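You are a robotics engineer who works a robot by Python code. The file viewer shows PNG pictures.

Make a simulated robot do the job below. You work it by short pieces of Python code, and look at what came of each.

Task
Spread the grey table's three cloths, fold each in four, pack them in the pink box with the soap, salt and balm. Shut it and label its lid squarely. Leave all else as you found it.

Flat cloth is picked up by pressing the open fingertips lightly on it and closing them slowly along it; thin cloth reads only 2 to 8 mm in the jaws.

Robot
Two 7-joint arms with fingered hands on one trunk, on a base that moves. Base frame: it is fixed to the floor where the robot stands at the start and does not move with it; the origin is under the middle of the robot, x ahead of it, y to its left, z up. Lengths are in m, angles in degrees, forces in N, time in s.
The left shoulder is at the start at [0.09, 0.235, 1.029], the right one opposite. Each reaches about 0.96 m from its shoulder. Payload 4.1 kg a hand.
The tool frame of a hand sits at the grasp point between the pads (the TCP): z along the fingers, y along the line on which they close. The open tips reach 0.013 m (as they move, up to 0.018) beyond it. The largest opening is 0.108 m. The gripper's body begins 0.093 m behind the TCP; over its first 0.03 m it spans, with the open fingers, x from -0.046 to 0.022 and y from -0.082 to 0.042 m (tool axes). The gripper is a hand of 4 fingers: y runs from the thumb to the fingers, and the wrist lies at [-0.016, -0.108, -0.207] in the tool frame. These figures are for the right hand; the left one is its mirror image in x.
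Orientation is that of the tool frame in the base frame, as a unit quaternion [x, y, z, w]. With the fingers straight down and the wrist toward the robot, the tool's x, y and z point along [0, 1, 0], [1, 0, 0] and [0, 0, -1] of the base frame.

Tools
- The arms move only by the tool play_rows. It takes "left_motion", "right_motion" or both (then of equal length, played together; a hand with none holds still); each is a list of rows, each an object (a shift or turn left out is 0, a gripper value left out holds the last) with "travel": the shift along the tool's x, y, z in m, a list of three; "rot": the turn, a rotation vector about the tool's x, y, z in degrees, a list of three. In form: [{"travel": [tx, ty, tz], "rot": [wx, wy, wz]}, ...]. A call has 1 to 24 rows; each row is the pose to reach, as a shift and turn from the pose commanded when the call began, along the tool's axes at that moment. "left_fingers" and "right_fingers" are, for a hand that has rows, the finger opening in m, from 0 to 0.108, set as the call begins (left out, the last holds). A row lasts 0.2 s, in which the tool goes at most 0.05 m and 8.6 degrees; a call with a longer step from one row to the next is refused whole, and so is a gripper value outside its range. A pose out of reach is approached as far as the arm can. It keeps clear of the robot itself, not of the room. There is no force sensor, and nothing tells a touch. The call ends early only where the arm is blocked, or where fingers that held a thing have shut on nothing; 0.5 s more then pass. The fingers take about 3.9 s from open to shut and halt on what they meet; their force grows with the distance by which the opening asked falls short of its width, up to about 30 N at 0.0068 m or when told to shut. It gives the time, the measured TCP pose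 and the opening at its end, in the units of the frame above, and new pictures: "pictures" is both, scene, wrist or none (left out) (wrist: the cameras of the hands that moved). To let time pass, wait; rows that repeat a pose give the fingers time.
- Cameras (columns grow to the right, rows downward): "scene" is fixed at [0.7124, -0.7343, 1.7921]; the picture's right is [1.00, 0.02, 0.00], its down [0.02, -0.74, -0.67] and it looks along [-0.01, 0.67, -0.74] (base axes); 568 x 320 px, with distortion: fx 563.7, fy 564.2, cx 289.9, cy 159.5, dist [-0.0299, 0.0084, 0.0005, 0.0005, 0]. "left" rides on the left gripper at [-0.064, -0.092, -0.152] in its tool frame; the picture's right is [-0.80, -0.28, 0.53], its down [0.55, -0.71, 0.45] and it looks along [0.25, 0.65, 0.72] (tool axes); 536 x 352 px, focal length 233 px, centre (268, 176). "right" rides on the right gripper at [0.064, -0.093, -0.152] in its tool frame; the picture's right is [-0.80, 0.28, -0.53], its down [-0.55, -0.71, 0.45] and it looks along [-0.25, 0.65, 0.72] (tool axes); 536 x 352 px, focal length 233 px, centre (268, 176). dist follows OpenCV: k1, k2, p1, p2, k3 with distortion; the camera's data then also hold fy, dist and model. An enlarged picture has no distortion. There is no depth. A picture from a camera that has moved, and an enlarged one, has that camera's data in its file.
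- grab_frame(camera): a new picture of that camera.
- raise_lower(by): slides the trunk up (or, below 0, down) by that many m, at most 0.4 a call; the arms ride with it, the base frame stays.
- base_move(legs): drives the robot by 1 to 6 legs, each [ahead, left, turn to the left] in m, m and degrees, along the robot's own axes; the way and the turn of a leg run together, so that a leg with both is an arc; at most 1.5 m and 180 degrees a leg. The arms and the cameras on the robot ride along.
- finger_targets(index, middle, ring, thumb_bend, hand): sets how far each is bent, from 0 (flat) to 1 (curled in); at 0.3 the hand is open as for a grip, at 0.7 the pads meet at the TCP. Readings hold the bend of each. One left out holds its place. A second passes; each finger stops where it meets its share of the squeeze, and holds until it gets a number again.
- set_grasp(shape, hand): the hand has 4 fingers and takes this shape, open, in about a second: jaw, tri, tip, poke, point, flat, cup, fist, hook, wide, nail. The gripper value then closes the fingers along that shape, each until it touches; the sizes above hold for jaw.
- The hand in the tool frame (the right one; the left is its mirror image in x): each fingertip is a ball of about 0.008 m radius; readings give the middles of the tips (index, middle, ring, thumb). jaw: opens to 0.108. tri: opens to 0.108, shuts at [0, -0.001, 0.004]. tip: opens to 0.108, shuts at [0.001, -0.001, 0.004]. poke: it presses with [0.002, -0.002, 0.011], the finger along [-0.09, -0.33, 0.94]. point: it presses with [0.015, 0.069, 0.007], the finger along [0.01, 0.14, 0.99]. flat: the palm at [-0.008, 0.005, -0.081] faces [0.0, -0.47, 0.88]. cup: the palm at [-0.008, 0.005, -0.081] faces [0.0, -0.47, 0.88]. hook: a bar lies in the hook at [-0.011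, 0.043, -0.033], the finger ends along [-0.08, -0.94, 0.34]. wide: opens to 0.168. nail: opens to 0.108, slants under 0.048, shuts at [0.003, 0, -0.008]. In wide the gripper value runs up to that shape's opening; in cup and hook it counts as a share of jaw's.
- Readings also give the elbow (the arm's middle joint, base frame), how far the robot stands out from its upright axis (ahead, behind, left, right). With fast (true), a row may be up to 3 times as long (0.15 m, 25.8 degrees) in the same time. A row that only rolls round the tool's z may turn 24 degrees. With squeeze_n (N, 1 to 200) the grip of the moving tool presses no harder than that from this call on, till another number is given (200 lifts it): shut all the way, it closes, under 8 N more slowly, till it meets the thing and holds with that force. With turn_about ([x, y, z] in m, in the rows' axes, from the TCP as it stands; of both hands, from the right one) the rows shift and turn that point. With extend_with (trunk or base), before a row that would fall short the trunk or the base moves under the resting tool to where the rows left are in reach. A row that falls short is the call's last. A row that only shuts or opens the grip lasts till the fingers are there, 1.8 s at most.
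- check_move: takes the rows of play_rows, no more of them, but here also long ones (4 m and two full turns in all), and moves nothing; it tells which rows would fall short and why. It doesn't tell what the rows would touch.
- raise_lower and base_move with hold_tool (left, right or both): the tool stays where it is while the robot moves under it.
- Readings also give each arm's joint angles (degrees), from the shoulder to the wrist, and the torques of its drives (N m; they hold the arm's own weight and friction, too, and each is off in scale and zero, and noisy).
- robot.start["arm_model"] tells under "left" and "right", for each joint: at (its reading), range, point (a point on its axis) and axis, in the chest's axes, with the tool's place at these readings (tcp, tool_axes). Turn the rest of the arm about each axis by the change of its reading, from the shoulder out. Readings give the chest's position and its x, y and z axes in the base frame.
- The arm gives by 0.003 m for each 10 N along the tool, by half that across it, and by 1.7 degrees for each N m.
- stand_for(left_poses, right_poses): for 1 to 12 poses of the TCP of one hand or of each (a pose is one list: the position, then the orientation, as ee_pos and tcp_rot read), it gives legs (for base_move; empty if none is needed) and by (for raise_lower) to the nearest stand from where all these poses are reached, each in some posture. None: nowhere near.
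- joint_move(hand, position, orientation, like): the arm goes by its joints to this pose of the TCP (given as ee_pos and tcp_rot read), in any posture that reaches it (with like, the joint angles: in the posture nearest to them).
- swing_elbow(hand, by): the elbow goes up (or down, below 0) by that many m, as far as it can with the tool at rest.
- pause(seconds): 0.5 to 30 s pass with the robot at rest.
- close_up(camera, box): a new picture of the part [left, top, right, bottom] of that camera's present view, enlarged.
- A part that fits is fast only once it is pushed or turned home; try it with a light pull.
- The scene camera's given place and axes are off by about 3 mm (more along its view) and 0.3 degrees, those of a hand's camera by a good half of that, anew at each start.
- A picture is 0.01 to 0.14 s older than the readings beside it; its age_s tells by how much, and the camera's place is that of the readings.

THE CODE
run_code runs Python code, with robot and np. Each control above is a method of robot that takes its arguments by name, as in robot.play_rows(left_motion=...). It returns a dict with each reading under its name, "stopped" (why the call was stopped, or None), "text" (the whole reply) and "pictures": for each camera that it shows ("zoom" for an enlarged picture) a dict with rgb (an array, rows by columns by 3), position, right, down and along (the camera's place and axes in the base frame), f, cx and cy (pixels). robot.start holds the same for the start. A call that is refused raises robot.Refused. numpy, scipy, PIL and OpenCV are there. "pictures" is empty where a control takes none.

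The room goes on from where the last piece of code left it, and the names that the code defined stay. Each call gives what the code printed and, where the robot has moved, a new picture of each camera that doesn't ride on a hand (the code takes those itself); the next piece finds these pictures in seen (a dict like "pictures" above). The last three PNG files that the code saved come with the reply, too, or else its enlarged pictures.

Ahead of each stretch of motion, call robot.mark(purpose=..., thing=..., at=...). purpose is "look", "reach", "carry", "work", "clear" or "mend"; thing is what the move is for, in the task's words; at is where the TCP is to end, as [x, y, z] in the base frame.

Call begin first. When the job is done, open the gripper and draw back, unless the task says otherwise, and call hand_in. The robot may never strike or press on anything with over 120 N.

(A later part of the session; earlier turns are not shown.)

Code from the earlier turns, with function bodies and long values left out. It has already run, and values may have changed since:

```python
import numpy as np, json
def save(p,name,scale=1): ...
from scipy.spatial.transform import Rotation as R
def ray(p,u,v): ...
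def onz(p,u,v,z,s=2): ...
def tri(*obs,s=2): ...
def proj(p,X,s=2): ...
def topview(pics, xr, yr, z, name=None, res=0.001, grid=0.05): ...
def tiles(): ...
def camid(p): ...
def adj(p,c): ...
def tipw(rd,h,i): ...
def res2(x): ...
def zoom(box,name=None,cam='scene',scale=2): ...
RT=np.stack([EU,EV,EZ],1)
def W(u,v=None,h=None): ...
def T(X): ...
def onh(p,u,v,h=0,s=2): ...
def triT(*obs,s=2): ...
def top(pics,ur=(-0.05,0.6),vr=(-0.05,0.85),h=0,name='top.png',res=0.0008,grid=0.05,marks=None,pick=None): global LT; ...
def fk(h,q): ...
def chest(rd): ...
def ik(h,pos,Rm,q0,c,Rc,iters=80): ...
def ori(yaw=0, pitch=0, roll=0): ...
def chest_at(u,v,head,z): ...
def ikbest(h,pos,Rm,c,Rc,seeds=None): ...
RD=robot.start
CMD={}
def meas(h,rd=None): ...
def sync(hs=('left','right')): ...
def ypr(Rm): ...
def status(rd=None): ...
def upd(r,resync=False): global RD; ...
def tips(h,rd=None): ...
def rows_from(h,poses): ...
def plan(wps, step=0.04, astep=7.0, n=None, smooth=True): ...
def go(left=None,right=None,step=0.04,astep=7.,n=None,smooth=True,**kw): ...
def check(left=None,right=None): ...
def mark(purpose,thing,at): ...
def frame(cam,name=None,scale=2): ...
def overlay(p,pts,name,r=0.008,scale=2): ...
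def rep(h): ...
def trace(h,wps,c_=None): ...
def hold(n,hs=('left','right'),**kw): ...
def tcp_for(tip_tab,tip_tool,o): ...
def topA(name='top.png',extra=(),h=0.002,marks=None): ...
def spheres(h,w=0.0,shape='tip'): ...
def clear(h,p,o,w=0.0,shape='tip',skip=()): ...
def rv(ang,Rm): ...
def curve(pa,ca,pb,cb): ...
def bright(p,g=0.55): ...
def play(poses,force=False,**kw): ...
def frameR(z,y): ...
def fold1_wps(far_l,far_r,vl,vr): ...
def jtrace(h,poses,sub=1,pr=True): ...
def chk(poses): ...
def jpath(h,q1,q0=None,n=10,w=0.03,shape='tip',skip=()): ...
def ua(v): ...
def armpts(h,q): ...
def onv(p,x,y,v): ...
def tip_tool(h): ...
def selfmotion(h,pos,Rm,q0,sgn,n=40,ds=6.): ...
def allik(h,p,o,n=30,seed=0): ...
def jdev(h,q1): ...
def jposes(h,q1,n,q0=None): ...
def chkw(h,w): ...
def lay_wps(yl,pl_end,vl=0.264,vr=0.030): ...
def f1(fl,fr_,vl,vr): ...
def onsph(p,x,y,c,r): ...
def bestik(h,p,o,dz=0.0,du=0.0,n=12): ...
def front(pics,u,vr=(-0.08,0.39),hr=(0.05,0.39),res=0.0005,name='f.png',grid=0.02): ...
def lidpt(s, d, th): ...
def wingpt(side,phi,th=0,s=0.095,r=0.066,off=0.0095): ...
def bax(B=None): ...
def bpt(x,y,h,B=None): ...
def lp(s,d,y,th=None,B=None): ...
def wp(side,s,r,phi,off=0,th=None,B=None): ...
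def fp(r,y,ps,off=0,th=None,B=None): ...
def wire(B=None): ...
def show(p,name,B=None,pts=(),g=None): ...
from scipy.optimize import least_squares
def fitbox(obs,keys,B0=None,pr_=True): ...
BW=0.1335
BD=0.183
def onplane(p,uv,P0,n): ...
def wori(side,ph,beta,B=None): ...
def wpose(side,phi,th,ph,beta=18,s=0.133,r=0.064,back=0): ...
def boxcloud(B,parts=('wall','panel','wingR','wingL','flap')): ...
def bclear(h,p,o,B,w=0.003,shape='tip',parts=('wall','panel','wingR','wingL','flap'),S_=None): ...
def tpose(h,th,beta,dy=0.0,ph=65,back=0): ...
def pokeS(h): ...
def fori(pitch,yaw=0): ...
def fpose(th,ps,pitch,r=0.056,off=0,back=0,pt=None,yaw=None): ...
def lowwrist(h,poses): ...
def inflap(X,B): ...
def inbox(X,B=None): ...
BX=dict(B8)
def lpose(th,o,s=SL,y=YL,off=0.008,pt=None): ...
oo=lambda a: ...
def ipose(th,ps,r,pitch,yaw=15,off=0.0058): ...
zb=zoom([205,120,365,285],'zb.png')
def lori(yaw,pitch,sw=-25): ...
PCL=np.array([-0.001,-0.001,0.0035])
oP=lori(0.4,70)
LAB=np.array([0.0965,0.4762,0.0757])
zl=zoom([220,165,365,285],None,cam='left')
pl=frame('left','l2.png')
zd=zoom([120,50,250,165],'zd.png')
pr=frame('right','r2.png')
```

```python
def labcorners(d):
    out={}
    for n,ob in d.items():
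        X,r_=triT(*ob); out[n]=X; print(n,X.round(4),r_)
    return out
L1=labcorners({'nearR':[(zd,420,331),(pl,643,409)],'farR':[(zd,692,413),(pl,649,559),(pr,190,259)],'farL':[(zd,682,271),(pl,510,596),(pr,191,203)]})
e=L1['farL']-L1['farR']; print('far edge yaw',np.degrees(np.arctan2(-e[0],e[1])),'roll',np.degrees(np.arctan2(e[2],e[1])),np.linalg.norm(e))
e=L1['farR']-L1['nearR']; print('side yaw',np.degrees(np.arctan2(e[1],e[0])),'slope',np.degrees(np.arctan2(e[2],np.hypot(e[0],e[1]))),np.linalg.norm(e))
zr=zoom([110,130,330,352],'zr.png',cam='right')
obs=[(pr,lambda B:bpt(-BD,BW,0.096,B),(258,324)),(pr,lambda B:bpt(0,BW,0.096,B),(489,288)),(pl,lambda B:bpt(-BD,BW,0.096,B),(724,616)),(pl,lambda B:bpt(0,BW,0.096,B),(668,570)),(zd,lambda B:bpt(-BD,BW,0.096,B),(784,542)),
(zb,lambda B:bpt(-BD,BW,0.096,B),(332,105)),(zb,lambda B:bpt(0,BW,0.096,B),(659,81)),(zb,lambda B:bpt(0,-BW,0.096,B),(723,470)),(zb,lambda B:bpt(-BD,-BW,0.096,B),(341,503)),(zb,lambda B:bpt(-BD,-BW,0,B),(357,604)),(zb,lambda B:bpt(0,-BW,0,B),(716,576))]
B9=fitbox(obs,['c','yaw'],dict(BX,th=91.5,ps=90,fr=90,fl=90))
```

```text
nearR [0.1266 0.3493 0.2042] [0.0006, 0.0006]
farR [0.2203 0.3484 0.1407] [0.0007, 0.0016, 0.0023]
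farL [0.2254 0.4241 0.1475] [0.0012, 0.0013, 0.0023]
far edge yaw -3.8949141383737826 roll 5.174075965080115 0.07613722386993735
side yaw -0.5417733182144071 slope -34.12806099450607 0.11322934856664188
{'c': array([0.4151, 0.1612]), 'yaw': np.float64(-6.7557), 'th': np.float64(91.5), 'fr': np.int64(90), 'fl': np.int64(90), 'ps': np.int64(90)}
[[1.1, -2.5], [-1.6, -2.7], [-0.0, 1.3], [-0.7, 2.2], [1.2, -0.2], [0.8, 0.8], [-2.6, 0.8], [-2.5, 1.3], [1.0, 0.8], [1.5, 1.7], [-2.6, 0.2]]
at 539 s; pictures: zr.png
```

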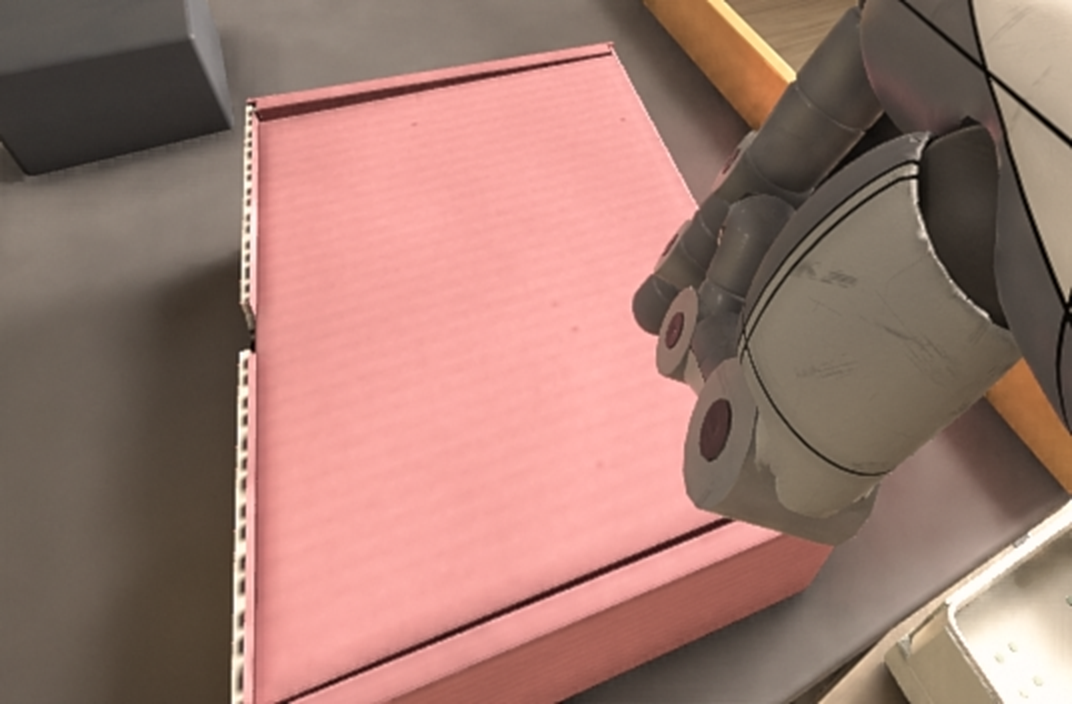

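```python
BX=dict(B9); eu,ev=bax()
pm,om=T(np.array(RD['left_ee_pos'])),R.from_quat(RD['left_tcp_rot']).as_matrix(); omT=RT.T@om
wv=(L1['farL']-L1['farR']); wv/=np.linalg.norm(wv)
ax=np.cross(wv,ev); Rc=R.from_rotvec(ax/np.linalg.norm(ax)*np.arccos(wv@ev)).as_matrix()
FARt=omT.T@((L1['farL']+L1['farR'])/2-pm); PINt=np.array([-0.0018,-0.002,0.003]); Wt=omT.T@wv
def labori(dp): return RT@R.from_rotvec(ev*np.radians(dp)).as_matrix()@Rc@omT
print(ypr(labori(0)),ypr(labori(6)),ypr(labori(10)))
oH=labori(4); rel=RT.T@oH@(FARt-PINt); print('far rel',rel@eu,rel@ev,rel[2])
TARF=bpt(-0.032,0,0.0965)
pinH=TARF-rel+np.array([0,0,0.016])
Hh=(tcp_for(pinH,PINt,oH),oH); oF=labori(10); pinF=bpt(-0.032-0.094,0,0.124); Hf=(tcp_for(pinF,PINt,oF),oF)
way=[((0.22,0.27,0.205),labori(1)),(Hh[0]+[0,0.0,0.012],oH),Hh]
P_=plan({'left':way+[Hf]},0.03); print(len(P_['left']),chk(P_),lowwrist('left',P_['left'])); jtrace('left',P_['left'],2)
mark('carry','label',Hf[0])
r=go(left=way,step=[0.03,0.025,0.008]); status()
pl=frame('left','l2.png'); zr=zoom([110,130,330,352],'zr.png',cam='right'); zd=zoom([190,100,340,250],'zd.png')
```

```text
[  5.5701  67.3506 -37.3122] [  3.1525  61.4617 -34.6352] [  2.0486  57.5147 -33.3546]
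far rel 0.07818667792327888 0.0005758617930299775 -0.06395245440602136
12 left hand would fall short: row 6, 7, 8, 9, 10, 11, 12 (row 6: the arm would meet the robot's body; short by 0.017 m and 0.0 degrees; another posture  [0.131 0.371 0.024]
    [-15.   3. -24. 111. -27.  10.  36.] 0.000
    [-10.  -2. -27. 107. -21.   8.  29.] 0.000
    [ -4.  -7. -27. 101. -13.   7.  20.] 0.000
    [  3. -13. -26.  93.  -4.   5.   8.] 0.000
    [ 10. -18. -23.  85.   8.   5.  -6.] 0.000
    [ 10. -17. -23.  83.  22.   4. -17.] 0.000
Traceback (most recent call last):
  File "code250", line 15, in <module>
    r=go(left=way,step=[0.03,0.025,0.008]); status()
  File "code14", line 67, in go
    return play(plan(w,step,astep,n,smooth),**kw)
  File "code83", line 7, in play
    if not t.startswith('every row is in reach'): raise RuntimeError(t[:700])
                                                  ^^^^^^^^^^^^^^^^^^^^^^^^^^^
RuntimeError: left hand would fall short: row 7, 8, 9, 10, 11, 12 (row 7: the arm would meet the robot's body; short by 0.031 m and 1.0 degrees; another posture of the arm reaches the last pose; with extend_with the robot looks for a place from which the rows are in reach)
left fingertips at the last pose, as now bent (base frame): [[0.632, -0.014, 0.98], [0.573, 0.019, 0.997], [0.571, 0.038, 0.992], [0.627, -0.014, 0.97]]
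at 539 s; pictures: scene
```

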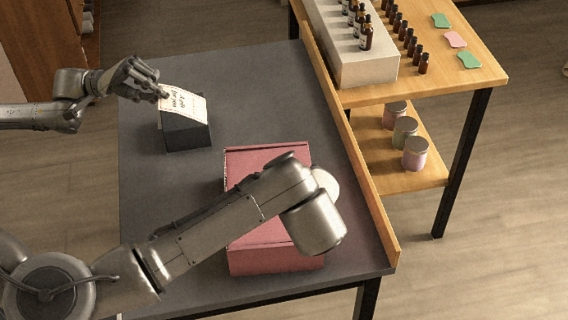

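```python
cc,Rcc=chest(RD)
def ikfix(h,p,o,q0,q3):
    pt=Rcc.T@(W(p)-cc); Rt=Rcc.T@o
    def f(x):
        q=np.insert(x,2,q3); pp,Rr,_,_=fk(h,q); return np.concatenate([pt-pp,0.3*R.from_matrix(Rt@Rr.T).as_rotvec()])
    s=least_squares(f,np.delete(q0,2)); return np.insert(s.x,2,q3),np.abs(s.fun).max()
q0=np.array(RD['left_joint angles']); _,_,Pj,Aj=fk('left',q0); a0=RT.T@Rcc@Aj[5]; print('axis now',a0.round(2))
# sign of long side: use earlier picture pose
_,_,Pj_,Aj_=fk('left',np.array([14.0,15.6,-46.7,106.2,-34.1,-68.2,131.1])); sgn=-np.sign((RT.T@Rcc@Aj_[5])[2]); print('long side sign',sgn)
def rep(q):
    _,_,Pj,Aj=fk('left',q); w6=T(cc+Rcc@Pj[5]); a=sgn*RT.T@Rcc@Aj[5]; rr=0.045*np.sqrt(1-a[2]**2)
    return q.round(0),'elbow',T(cc+Rcc@Pj[3]).round(2),'wrist',w6.round(3),'long',a.round(2),'low %.3f'%min(w6[2]+0.105*a[2]-rr,w6[2]-0.04*a[2]-rr)
pc=(T(CMD['left'][0]),CMD['left'][1])
for name,ps in (('now',pc),('final',Hf)):
    q=q0.copy() if name=='now' else np.array([10,-17,-23,83,22,4,-17.])
    for q3 in (-23,-35,-50,-65,-80):
        q,e=ikfix('left',*ps,q,q3); print(name,'%.4f'%e,*rep(q))
print(robot.stand_for(left_poses=[list(W(Hf[0]))+list(R.from_matrix(Hf[1]).as_quat())]))
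```

```text
axis now [-0.22 -0.85 -0.47]
long side sign 1.0
now 0.0000 [-17.   5. -23. 113. -28.  12.  37.] elbow [-0.39  0.55  0.14] wrist [-0.062  0.503  0.172] long [-0.23 -0.86 -0.45] low 0.085
now 0.0000 [ -5.  34. -35. 130. 104.  23. -75.] elbow [-0.32  0.73  0.19] wrist [-0.062  0.503  0.172] long [-0.3   0.03  0.95] low 0.121
now 0.0000 [  6.  45. -50. 131. 102.  40. -69.] elbow [-0.25  0.78  0.23] wrist [-0.062  0.503  0.172] long [-0.34 -0.07  0.94] low 0.119
now 0.0000 [ 17.  51. -65. 131. 103.  54. -65.] elbow [-0.19  0.81  0.27] wrist [-0.062  0.503  0.172] long [-0.36 -0.13  0.92] low 0.118
now 0.0000 [ 30.  54. -80. 131. 104.  67. -62.] elbow [-0.13  0.81  0.31] wrist [-0.062  0.503  0.172] long [-0.38 -0.18  0.91] low 0.117
final 0.0007 [  8. -17. -23.  82.  22.   4. -17.] elbow [-0.23  0.41  0.16] wrist [0.089 0.3   0.122] long [-0.42 -0.71  0.56] low 0.063
final 0.0000 [ 17.   3. -35.  90. 110.  16. -83.] elbow [-0.17  0.52  0.15] wrist [0.089 0.299 0.123] long [-0.06  0.23  0.97] low 0.074
final 0.0000 [ 26.  11. -50.  90. 111.  32. -71.] elbow [-0.11  0.57  0.18] wrist [0.089 0.299 0.123] long [-0.15  0.04  0.99] low 0.077
final 0.0000 [ 36.  17. -65.  90. 116.  47. -62.] elbow [-0.06  0.59  0.22] wrist [0.089 0.299 0.123] long [-0.21 -0.11  0.97] low 0.074
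final 0.0000 [ 47.  20. -80.  90. 123.  60. -53.] elbow [-0.    0.59  0.27] wrist [0.089 0.299 0.123] long [-0.26 -0.24  0.93] low 0.070
{'stopped': None, 'text': 'legs: [[0.0, -0.075, 0.0]]\nby: 0.0', 'legs': [[0.0, -0.075, 0.0]], 'by': 0.0, 'pictures': {}}
at 539 s; pictures: scene
```

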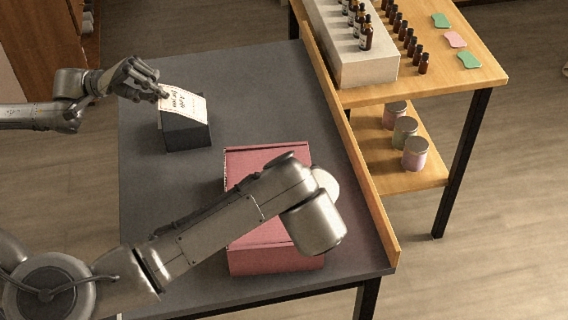

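```python
mark('carry','label',Hf[0])
r=robot.swing_elbow(hand='left',by=0.08); upd(r); print(r['text'][:200]); status()
P_=plan({'left':way+[Hf]},0.03); c_=chk(P_); print(len(P_['left']),c_,*rep(np.array(RD['left_joint angles'])))
if c_.startswith('every'):
    r=go(left=way,step=[0.03,0.025,0.008]); status(); print(*rep(np.array(RD['left_joint angles'])))
pl=frame('left','l2.png'); zr=zoom([110,130,330,352],'zr.png',cam='right'); zd=zoom([190,100,340,250],'zd.png')
```

```text
t: 541.6
left_ee_pos: [0.4178, 0.1572, 1.0039]
left_tcp_rot: [0.612, 0.545, 0.306, 0.484]
left_gripper_width: 0.0
left_shape: tip
left_bend: [0.7, 1.0, 1.0, 0.7]
left_fingertips: [[-0.0026, 0.0037, 0.
t 541.6 stopped None
  left T [0.1399 0.3895 0.2039] ypr [ -3.9  67.9 -24. ] err [-0.0001 -0.0005 -0.0011] w 0.0 tip q [-20.6, -6.4, -8.2, 130.2, 76.7, -26.1, -66.8]
  right T [0.3463 0.0702 0.1882] ypr [45.   5.2 29.9] err [ 0.0013  0.0002 -0.0018] w 0.0 poke q [50.8, 44.2, -35.8, 68.1, 103.5, -67.9, -20.7]
12 left hand would fall short: row 6, 7, 8, 9, 10, 11, 12 (row 6: the arm would meet the robot's body; short by 0.016 m and 0.0 degrees; another posture  [-21.  -6.  -8. 130.  77. -26. -67.] elbow [-0.41  0.48  0.14] wrist [-0.065  0.503  0.174] long [-0.35 -0.11  0.93] low 0.120
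at 542 s; pictures: scene, l2.png, zr.png, zd.png
```

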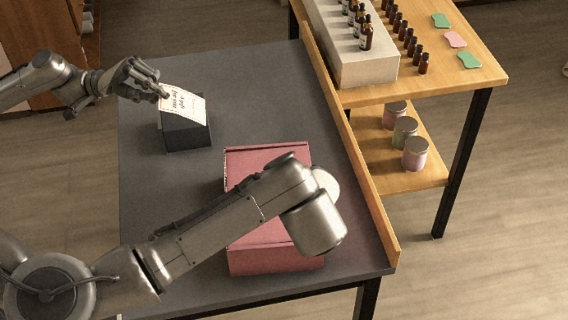

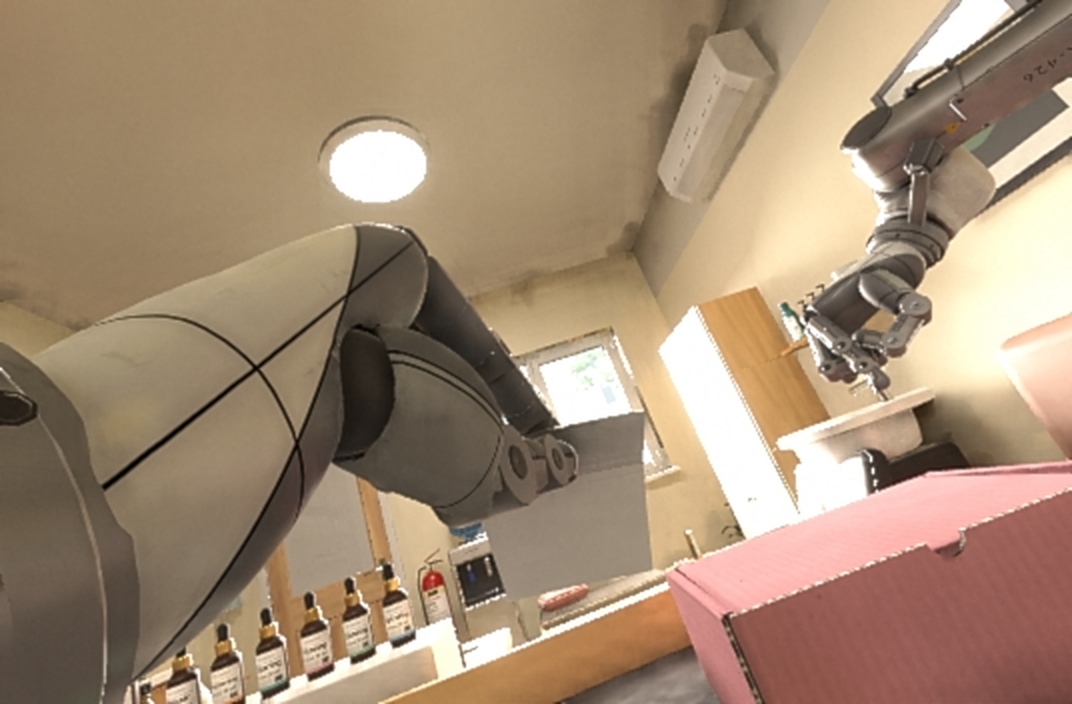

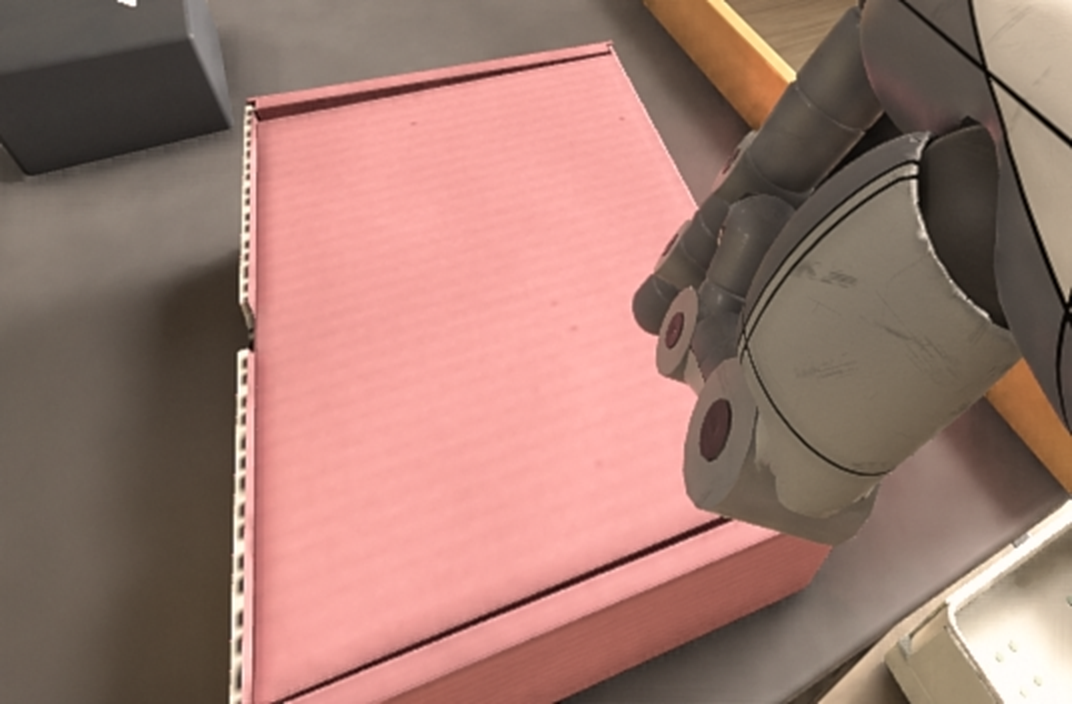

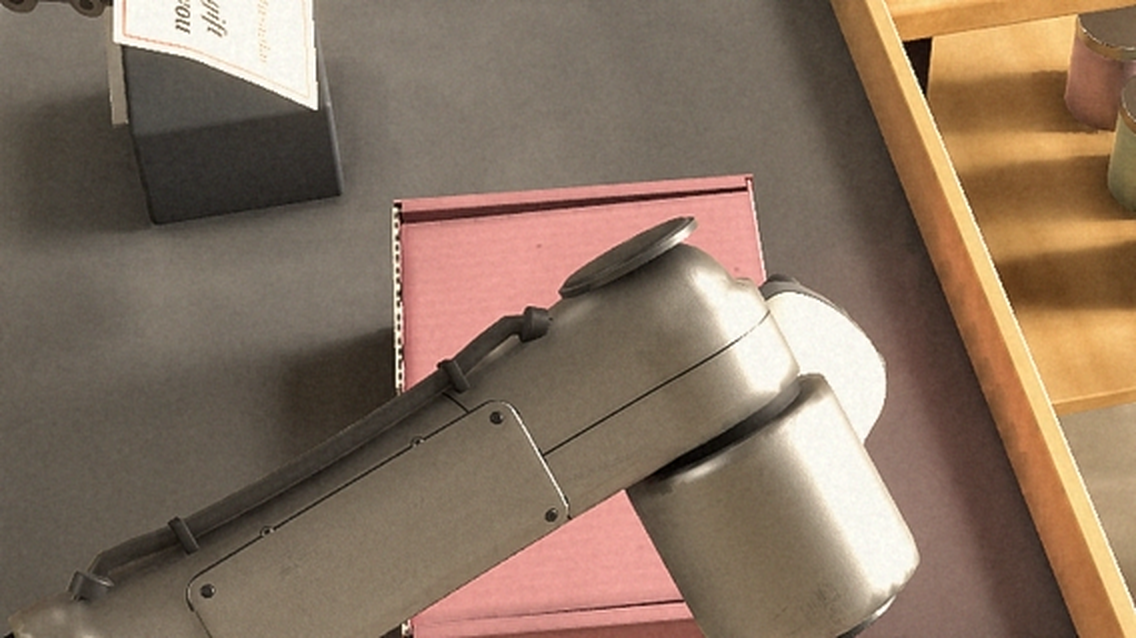

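```python
cc,Rcc=chest(RD); q0=np.array(RD['left_joint angles'])
tgt=(Hh[0]+np.array([0,0,0.03]),oH)
qT,e=ikfix('left',*tgt,np.array([26,11,-50,90,111,32,-71.]),-45); print(e,*rep(qT))
for a in np.linspace(0,1,9):
    q=q0+(qT-q0)*a; pp,Rr,_,_=fk('left',q); p=T(cc+Rcc@pp); Rm=RT.T@Rcc@Rr
    print(round(a,2),p.round(3),'far',(p+Rm@FARt).round(3),'z',Rm[:,2].round(2),'y',Rm[:,1].round(2))
```

```text
2.8694000168875585e-09 [ 28.  12. -45.  97. 116.  30. -80.] elbow [-0.1   0.57  0.19] wrist [0.106 0.297 0.183] long [-0.18  0.19  0.96] low 0.133
0.0 [0.137 0.389 0.207] far [0.221 0.387 0.147] z [ 0.82 -0.46 -0.34] y [ 0.37 -0.03  0.93]
0.12 [0.166 0.35  0.228] far [0.252 0.34  0.172] z [ 0.82 -0.52 -0.26] y [0.32 0.04 0.95]
0.25 [0.189 0.312 0.243] far [0.277 0.295 0.191] z [ 0.8  -0.56 -0.2 ] y [0.3  0.09 0.95]
0.38 [0.209 0.276 0.252] far [0.296 0.254 0.201] z [ 0.78 -0.59 -0.18] y [0.3  0.12 0.94]
0.5 [0.227 0.243 0.255] far [0.313 0.218 0.202] z [ 0.77 -0.62 -0.17] y [0.32 0.14 0.94]
0.62 [0.245 0.215 0.25 ] far [0.328 0.189 0.196] z [ 0.76 -0.62 -0.2 ] y [0.35 0.13 0.93]
0.75 [0.262 0.193 0.24 ] far [0.344 0.169 0.182] z [ 0.75 -0.61 -0.24] y [0.38 0.11 0.92]
0.88 [0.282 0.18  0.226] far [0.362 0.16  0.163] z [ 0.75 -0.58 -0.3 ] y [0.42 0.07 0.91]
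1.0 [0.305 0.177 0.209] far [0.383 0.165 0.142] z [ 0.77 -0.53 -0.36] y [0.45 0.03 0.89]
at 542 s; pictures: none, as the robot has not moved
```

```python
mark('carry','label',Hf[0])
try:
    r=robot.joint_move(hand='left',position=[float(x) for x in W(tgt[0])],orientation=[float(x) for x in R.from_matrix(tgt[1]).as_quat()],like=[float(x) for x in qT]); upd(r)
    CMD['left']=(W(tgt[0]),tgt[1]); status(); print(*rep(np.array(RD['left_joint angles'])))
except robot.Refused as e: print('refused',e)
pl=frame('left','l2.png'); zr=zoom([110,100,330,340],'zr.png',cam='right'); zd=zoom([190,100,340,250],'zd.png')
```

```text
refused it found no way there; nothing moved
at 542 s; pictures: scene, l2.png, zr.png, zd.png
```

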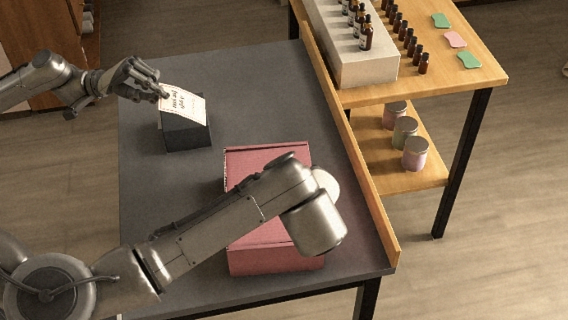

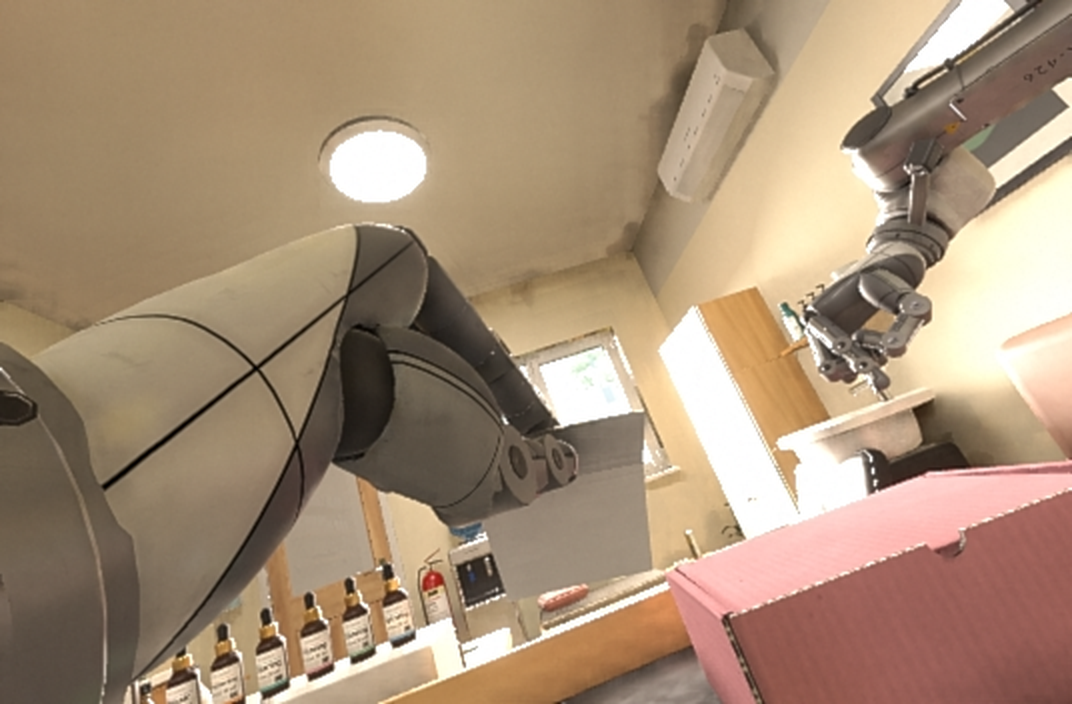

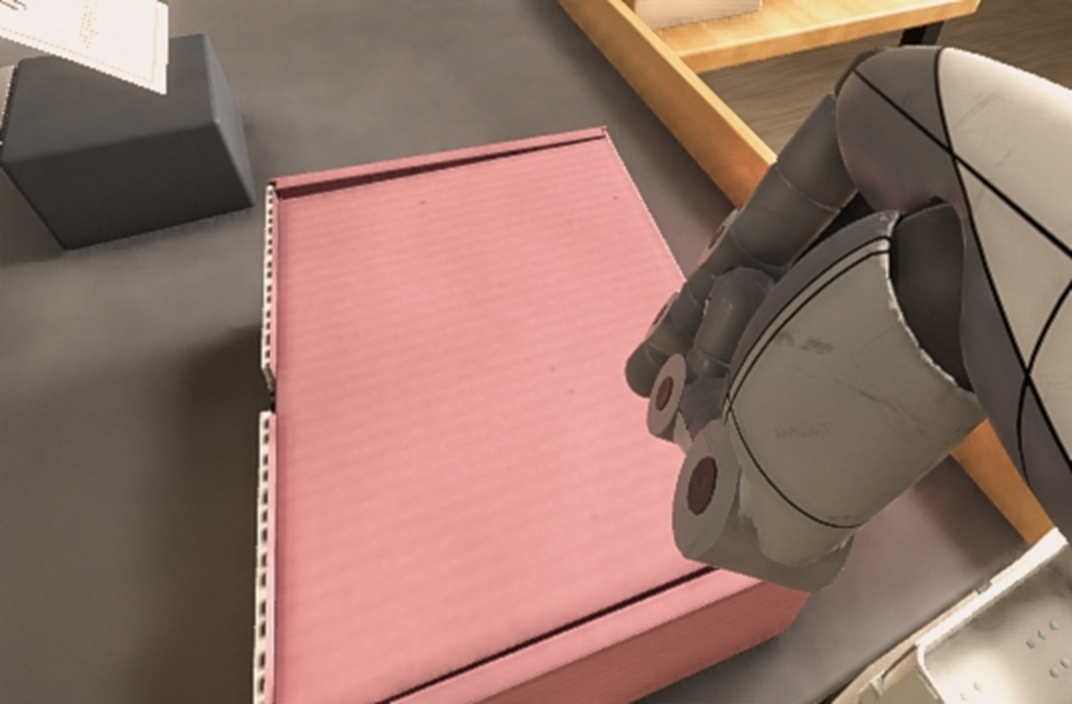

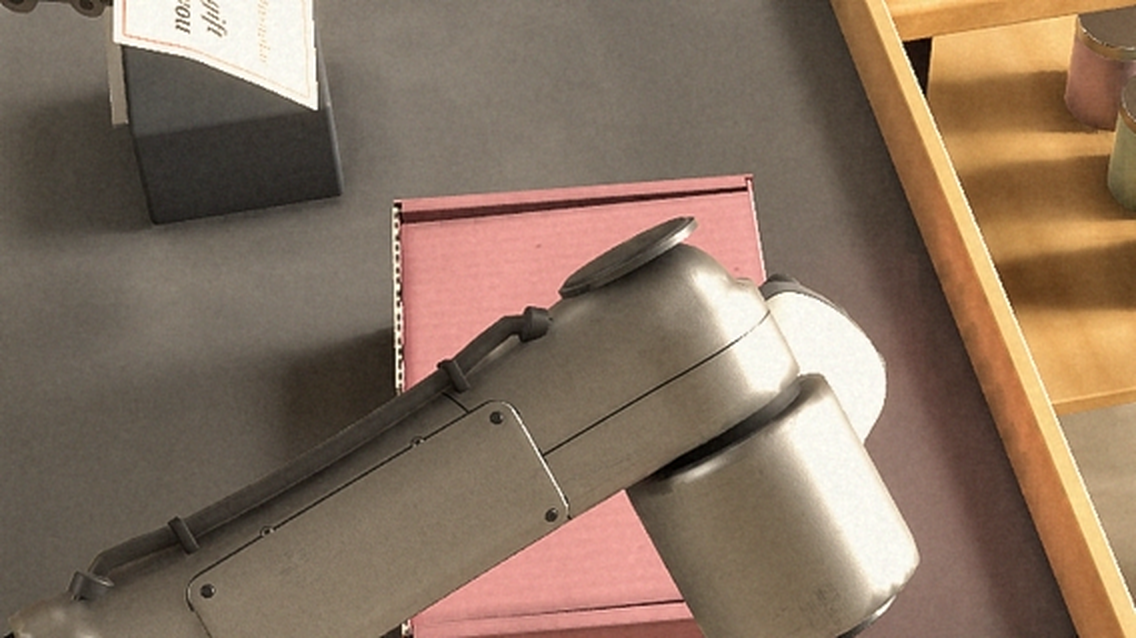

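```python
for nm,w0 in [('fwd1',[((0.27,0.36,0.22),labori(1)),((0.32,0.26,0.21),labori(3))]),('fwd2',[((0.3,0.39,0.24),labori(1)),((0.36,0.28,0.23),labori(3))]),('up',[((0.25,0.36,0.3),labori(6)),((0.32,0.24,0.27),labori(8))]),('steep',[((0.22,0.34,0.24),labori(20)),((0.30,0.24,0.23),labori(20))])]:
    P_=plan({'left':w0+[(Hh[0]+[0,0.0,0.015],oH),Hh,Hf]},0.03); print(nm,len(P_['left']),chk(P_))
# what a side step would give: same rows shifted in the robot's frame
hd=np.radians(RD['robot x, y, heading'][2]) if 'robot x, y, heading' in RD else None; print(hd)
lv=RT.T@np.array([-np.sin(hd),np.cos(hd),0]); print(lv)
for d in (0.08,0.12,0.16):
    P_=plan({'left':[(p+d*lv,o) for p,o in [((np.array([0.22,0.27,0.205])),labori(1)),(Hh[0]+[0,0.0,0.012],oH),Hh,Hf,(Hf[0]-0.06*eu,oF)]]},0.03); print(d,len(P_['left']),chk(P_))
```

```text
fwd1 14 left hand would fall short: row 9, 10, 11, 12, 13, 14 (row 9: the arm would meet the robot's body; short by 0.019 m and 0.0 degrees; another posture o
fwd2 17 left hand would fall short: row 11, 12, 13, 14, 15, 16, 17 (row 11: the arm would meet the robot's body; short by 0.018 m and 0.0 degrees; another pos
up 16 left hand would fall short: row 11 (row 11: the arm would meet the robot's body; short by 0.02 m and 1.0 degrees; another posture of the arm reaches t
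steep 13 left hand would fall short: row 9 (row 9: the arm would meet the robot's body; short by 0.005 m and 1.0 degrees; another posture of the arm reaches th
0.2426007660272118
[-0.0063  1.      0.    ]
0.08 12 every row is in reach
0.12 12 every row is in reach
0.16 12 every row is in reach
at 542 s; pictures: scene
```

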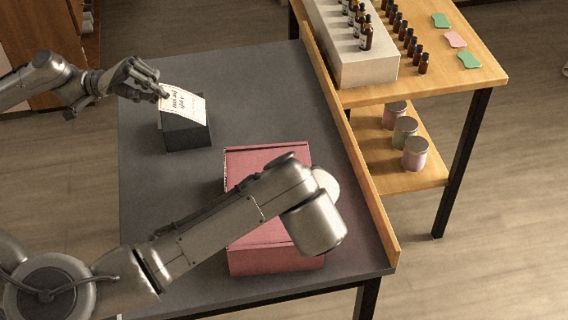

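```python
mark('carry','label',Hf[0])
r=robot.base_move(legs=[[0,-0.11,0]]); upd(r); sync(); status(); print(RD['robot x, y, heading'],r['stopped'])
cc,Rcc=chest(RD)
way=[((0.23,0.225,0.205),labori(2)),(Hh[0]+[0,0.0,0.014],oH),Hh]
P_=plan({'left':way+[Hf,(Hf[0]-0.06*eu,oF)]},0.03); c_=chk(P_); print(len(P_['left']),c_)
if c_.startswith('every'):
    r=go(left=way,step=[0.03,0.025,0.008]); status(); print(*rep(np.array(RD['left_joint angles'])))
pl=frame('left','l2.png'); pr=frame('right','r2.png'); zd=zoom([190,110,340,260],'zd.png')
```

```text
t 543.5 stopped None
  left T [0.1396 0.2799 0.2042] ypr [ -3.9  67.9 -24. ] err [0. 0. 0.] w 0.0 tip q [-20.7, -6.4, -8.3, 130.3, 76.3, -26.1, -66.5]
  right T [ 0.3459 -0.0397  0.1885] ypr [44.9  5.2 29.9] err [0. 0. 0.] w 0.0 poke q [50.8, 44.2, -35.8, 68.1, 103.5, -67.9, -20.7]
[-0.035, -0.1638, 13.6] None
11 every row is in reach
t 546.0 stopped None
  left T [0.305  0.176  0.1786] ypr [  3.9  63.5 -35.4] err [-0.0001 -0.0008 -0.0003] w 0.0 tip q [7.6, -3.2, -21.6, 97.7, 39.9, -1.1, -24.4]
  right T [ 0.3461 -0.0404  0.1882] ypr [44.9  5.2 29.9] err [ 0.0002 -0.0007 -0.0003] w 0.0 poke q [50.6, 44.3, -35.8, 68.5, 103.5, -67.8, -20.5]
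[  8.  -3. -22.  98.  40.  -1. -24.] elbow [-0.23  0.39  0.14] wrist [0.102 0.296 0.155] long [-0.47 -0.63  0.62] low 0.095
at 546 s; pictures: scene, l2.png, r2.png, zd.png
```

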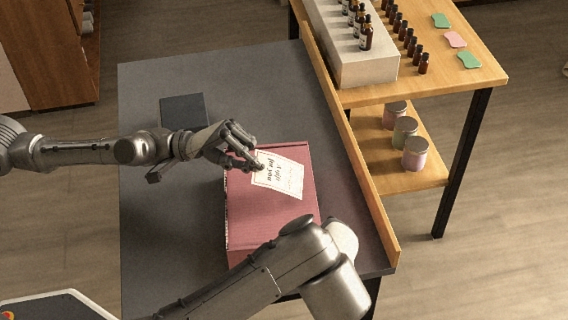

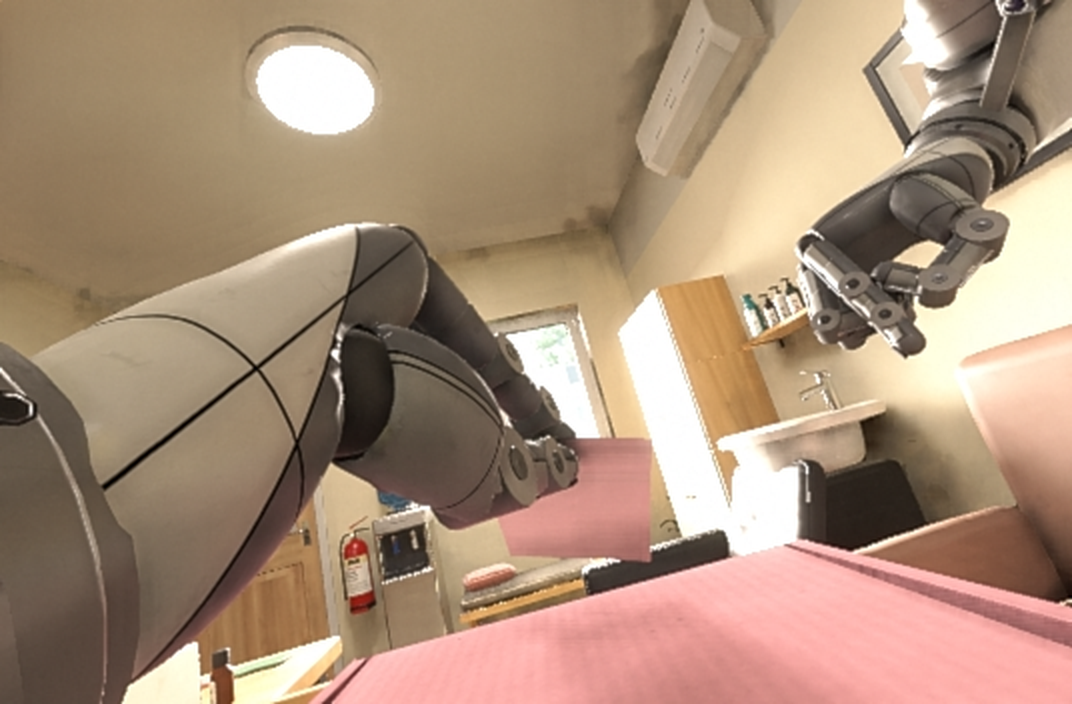

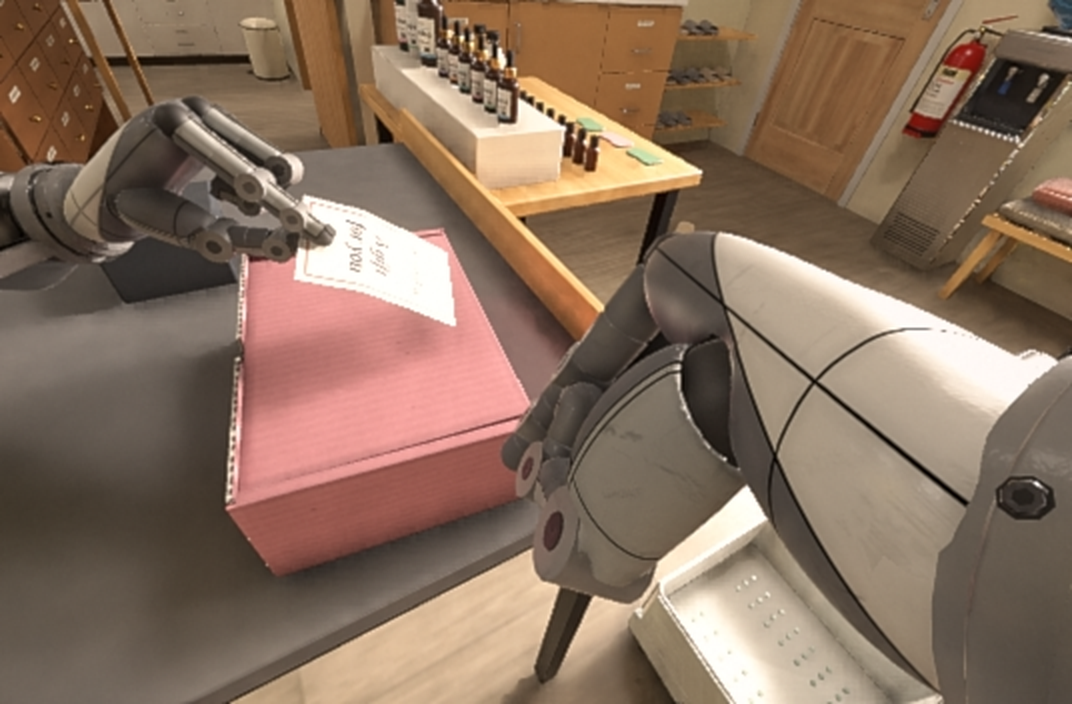

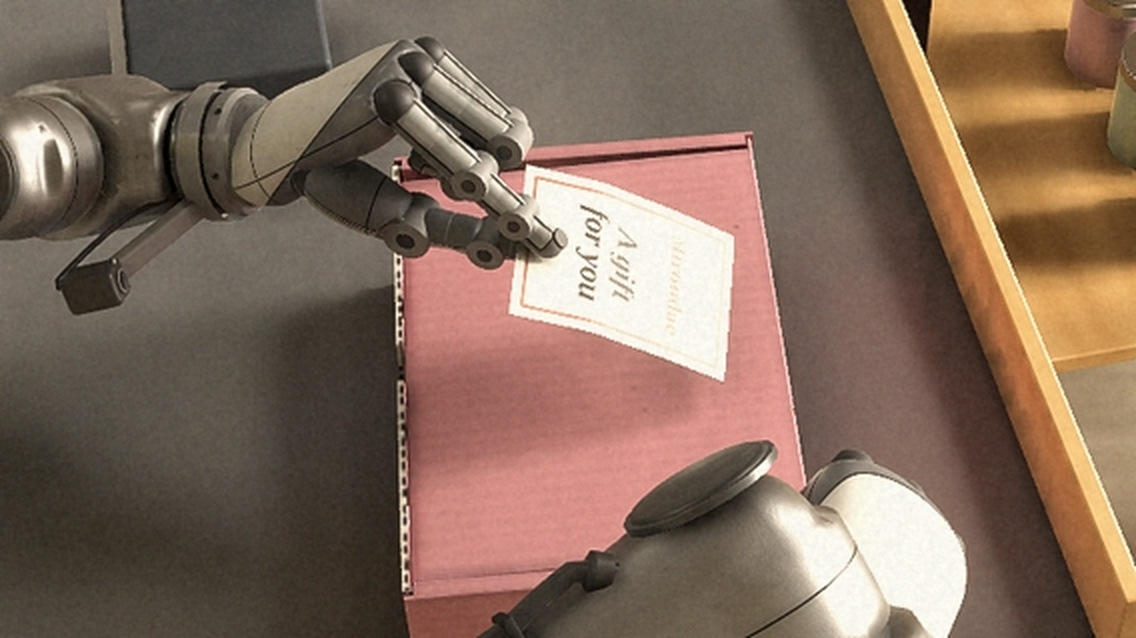

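```python
L2=labcorners({'nearR':[(zd,509,313),(pl,651,438),(pr,293,279)],'nearL':[(zd,527,165),(pr,304,196)],'farR':[(zd,724,381),(pl,649,562),(pr,456,325)],'farL':[(zd,734,236),(pl,510,554),(pr,448,251)]})
def labrep(L):
    for a,b in (('farL','farR'),('nearL','nearR')):
        if a in L and b in L:
            e=L[a]-L[b]; print(a,'edge yaw vs box %.1f'%(np.degrees(np.arctan2(-e@eu,e@ev))),'roll %.1f'%np.degrees(np.arcsin(e[2]/np.linalg.norm(e))),np.linalg.norm(e).round(4))
    for k in L: print(k,inbox(L[k]))
labrep(L2); print(tip_tool('left')[[0,3]])
obs=[(pr,lambda B:bpt(-BD,-BW,0.096,B),(226,508)),(pr,lambda B:bpt(0,BW,0.096,B),(442,229)),(pr,lambda B:bpt(-BD,-BW,0,B),(277,575)),(pl,lambda B:bpt(0,BW,0.096,B),(352,657)),(pl,lambda B:bpt(0,-BW,0.096,B),(803,540)),
(zd,lambda B:bpt(0,BW,0.096,B),(752,132)),(zd,lambda B:bpt(-BD,-BW,0.096,B),(402,600)),(zd,lambda B:bpt(-BD,BW,0.096,B),(392,160))]
B10=fitbox(obs,['c','yaw'],BX)
```

```text
nearR [0.2827 0.1396 0.1703] [0.0007, 0.0017, 0.0017]
nearL [0.3045 0.2128 0.1851] [0.0005, 0.0005]
farR [0.3795 0.1265 0.1113] [0.0006, 0.0015, 0.001]
farL [0.4006 0.1968 0.1307] [0.0007, 0.0016, 0.0011]
farL edge yaw vs box -10.0 roll 14.9 0.0759
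nearL edge yaw vs box -9.9 roll 11.0 0.0779
nearR [-0.129  -0.037   0.1703]
nearL [-0.1159  0.0383  0.1851]
farR [-0.0313 -0.0386  0.1113]
farL [-0.0186  0.0337  0.1307]
[[-0.0051  0.0018  0.0039]
 [-0.0016 -0.0084  0.0033]]
{'c': array([0.4141, 0.161 ]), 'yaw': np.float64(-6.8206), 'th': np.float64(91.5), 'fr': np.int64(90), 'fl': np.int64(90), 'ps': np.int64(90)}
[[-0.1, -1.5], [-0.5, -1.9], [0.4, 0.3], [4.0, 1.0], [0.5, 0.4], [-2.8, 1.1], [0.4, -0.8], [0.7, 0.0]]
at 546 s; pictures: none, as the robot has not moved
```

```python
BX=dict(B10); eu,ev=bax()
pm=T(np.array(RD['left_ee_pos'])); omT=RT.T@R.from_quat(RD['left_tcp_rot']).as_matrix()
wv=(L2['farL']-L2['farR'])*0.65+(L2['nearL']-L2['nearR'])*0.35; wv/=np.linalg.norm(wv)
ax=np.cross(wv,ev); Rc=R.from_rotvec(ax/np.linalg.norm(ax)*np.arccos(wv@ev)).as_matrix()
FARt=omT.T@((L2['farL']+L2['farR'])/2-pm); PINt=np.array([-0.0033,-0.0033,0.0036]); NEARt=omT.T@((L2['nearL']+L2['nearR'])/2-pm)
oH=labori(0); rel=RT.T@oH@(FARt-PINt); print('far rel',rel@eu,rel@ev,rel[2],'near',(RT.T@oH@(NEARt-PINt))@ev,ypr(oH))
TARF=bpt(-0.032,0,0.0965)
Hh=(tcp_for(TARF-rel+np.array([0,0,0.012]),PINt,oH),oH)
oF=labori(6); yo=-(rel@ev); Hf=(tcp_for(bpt(-0.032-0.094,yo,0.124),PINt,oF),oF)
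LS=spheres('left',0.0,'tip'); LS[5]=(0,-0.016,-0.016,0.0095); LS[6]=(0.003,-0.034,-0.045,0.012)
BC=dict(BX,th=91.5,ps=90,fr=90,fl=90)
print(bclear('left',*Hf,BC,S_=LS,parts=('wall','panel')))
P_=plan({'left':[Hh,Hf,(Hf[0]-0.06*eu,oF)]},0.02); print(len(P_['left']),chk(P_),lowwrist('left',P_['left'])); jtrace('left',P_['left'],2); Rm=RT.T@oF; print(Rm.round(2),(Hf[0]+Rm@np.array([0.016,-0.108,-0.207])).round(3))
```

```text
far rel 0.0855461511727368 0.0023733713233927392 -0.05455748763295686 near 0.00219150759837084 [ 35.2518  57.366  -60.1338]
[(0.005, 'wall', 6), (0.01, 'panel', 6)]
8 every row is in reach [ 0.099  0.276 -0.006]
    [  6.  -7. -20.  96.  42.   2. -26.] 0.000
    [  4. -10. -20.  96.  58.   9. -38.] 0.000
    [  1. -12. -15.  97.  72.   3. -54.] 0.000
    [ -4. -12. -16. 102.  74.   1. -57.] 0.000
[[ 0.26  0.53  0.81]
 [ 0.83  0.3  -0.46]
 [-0.49  0.8  -0.36]] [0.068 0.255 0.107]
at 546 s; pictures: scene
```

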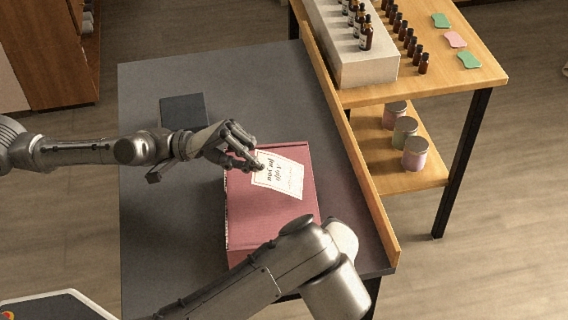

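```python
oH=labori(3); rel=RT.T@oH@(FARt-PINt); Hh=(tcp_for(TARF-rel+np.array([0,0,0.012]),PINt,oH),oH)
r=go(left=[Hh],astep=5.); status(); print(tip_tool('left')[[0,3]],*rep(np.array(RD['left_joint angles'])))
pl=frame('left','l2.png'); zr=zoom([110,70,270,210],'zr.png',cam='right'); zd=zoom([220,125,330,225],'zd.png')
```

```text
Traceback (most recent call last):
  File "code259", line 2, in <module>
    r=go(left=[Hh],astep=5.); status(); print(tip_tool('left')[[0,3]],*rep(np.array(RD['left_joint angles'])))
  File "code14", line 67, in go
    return play(plan(w,step,astep,n,smooth),**kw)
  File "code83", line 7, in play
    if not t.startswith('every row is in reach'): raise RuntimeError(t[:700])
                                                  ^^^^^^^^^^^^^^^^^^^^^^^^^^^
RuntimeError: left hand would fall short: row 3, 4 (row 3: the arm would meet the robot's body; short by 0.004 m and 7.0 degrees; another posture of the arm reaches the last pose; with extend_with the robot looks for a place from which the rows are in reach)
left fingertips at the last pose, as now bent (base frame): [[0.626, -0.017, 0.972], [0.564, 0.012, 0.984], [0.558, 0.029, 0.975], [0.622, -0.017, 0.962]]
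at 546 s; pictures: scene
```

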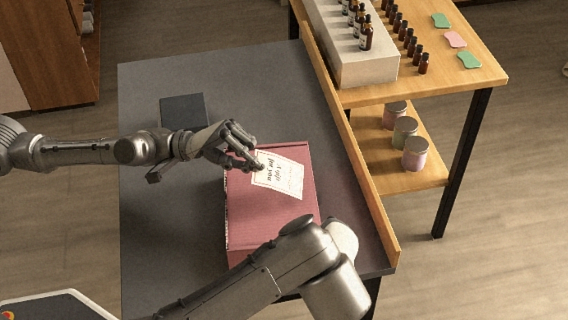

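```python
for dp in (-3,0,2,5,8,12):
    o=labori(dp); rl=RT.T@o@(FARt-PINt); hh=(tcp_for(TARF-rl+np.array([0,0,0.012]),PINt,o),o)
    out=[]
    for n in (3,5,8):
        P_=plan({'left':[hh]},0.02,n=n); out.append(chk(P_)[:60])
    oF=labori(max(dp,8)); hf=(tcp_for(bpt(-0.126,yo,0.124),PINt,oF),oF)
    P_=plan({'left':[hh,hf,(hf[0]-0.06*eu+[0,0,0.01],oF)]},0.012,5.); print(dp,out,len(P_['left']),chk(P_)[:100])
```

```text
-3 ['every row is in reach', 'every row is in reach', 'every row is in reach'] 12 every row is in reach
0 ['every row is in reach', 'every row is in reach', 'every row is in reach'] 12 left hand would fall short: row 5 (row 5: the arm would meet the robot's body; short by 0.005 m and 
2 ['left hand would fall short: row 2, 3 (row 2: the arm would m', 'left hand would fall short: row 3, 4, 5 (row 3: the arm woul', 'left hand would fall short: row 5, 6, 7, 8 (row 5: the arm w'] 13 left hand would fall short: row 3, 4, 5, 6, 7, 8, 9, 10, 11, 12, 13 (row 3: the arm would meet the r
5 ['left hand would fall short: row 2, 3 (row 2: the arm would m', 'left hand would fall short: row 3, 4, 5 (row 3: the arm woul', 'left hand would fall short: row 4, 5, 6, 7, 8 (row 4: the ar'] 13 left hand would fall short: row 2, 3, 4, 5, 6, 7, 8, 9, 10, 11, 12, 13 (row 2: the arm would meet th
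8 ['left hand would fall short: row 2, 3 (row 2: the arm would m', 'left hand would fall short: row 2, 3, 4, 5 (row 2: the arm w', 'left hand would fall short: row 4, 5, 6, 7, 8 (row 4: the ar'] 14 left hand would fall short: row 2, 3, 4, 5, 6, 7, 8, 9, 10, 11, 12, 13, 14 (row 2: the arm would mee
12 ['left hand would fall short: row 1, 2, 3 (row 1: the arm woul', 'left hand would fall short: row 2, 3, 4, 5 (row 2: the arm w', 'left hand would fall short: row 3, 4, 5, 6, 7, 8 (row 3: the'] 15 left hand would fall short: row 2, 3, 4, 5, 6, 7, 8, 9, 10, 11, 12, 13, 14, 15 (row 2: the arm would
at 546 s; pictures: scene
```

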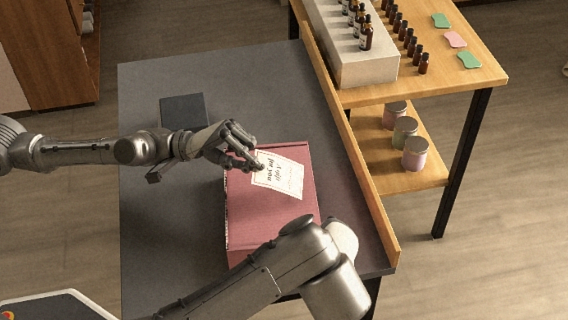

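```python
oH=labori(-3); rel=RT.T@oH@(FARt-PINt); Hh=(tcp_for(TARF-rel+np.array([0,0,0.012]),PINt,oH),oH)
r=go(left=[Hh],step=0.012,astep=5.); status(); print(tip_tool('left')[[0,3]],*rep(np.array(RD['left_joint angles'])))
pl=frame('left','l2.png'); zr=zoom([110,70,270,210],'zr.png',cam='right'); zd=zoom([220,125,330,225],'zd.png')
```

```text
t 547.2 stopped None
  left T [0.2939 0.1781 0.16  ] ypr [ 39.   59.4 -64.4] err [ 0.0002 -0.0002 -0.0006] w 0.0 tip q [5.9, -2.9, -27.2, 93.7, 57.5, 20.1, -32.9]
  right T [ 0.346  -0.0402  0.1882] ypr [44.9  5.2 29.9] err [ 0.0001 -0.0004 -0.0003] w 0.0 poke q [50.7, 44.3, -35.8, 68.5, 103.5, -67.8, -20.5]
[[-0.0051  0.0018  0.0039]
 [-0.0016 -0.0084  0.0033]] [  6.  -3. -27.  94.  58.  20. -33.] elbow [-0.24  0.39  0.14] wrist [0.076 0.253 0.107] long [-0.39 -0.4   0.83] low 0.049
at 547 s; pictures: scene, l2.png, zr.png, zd.png
```

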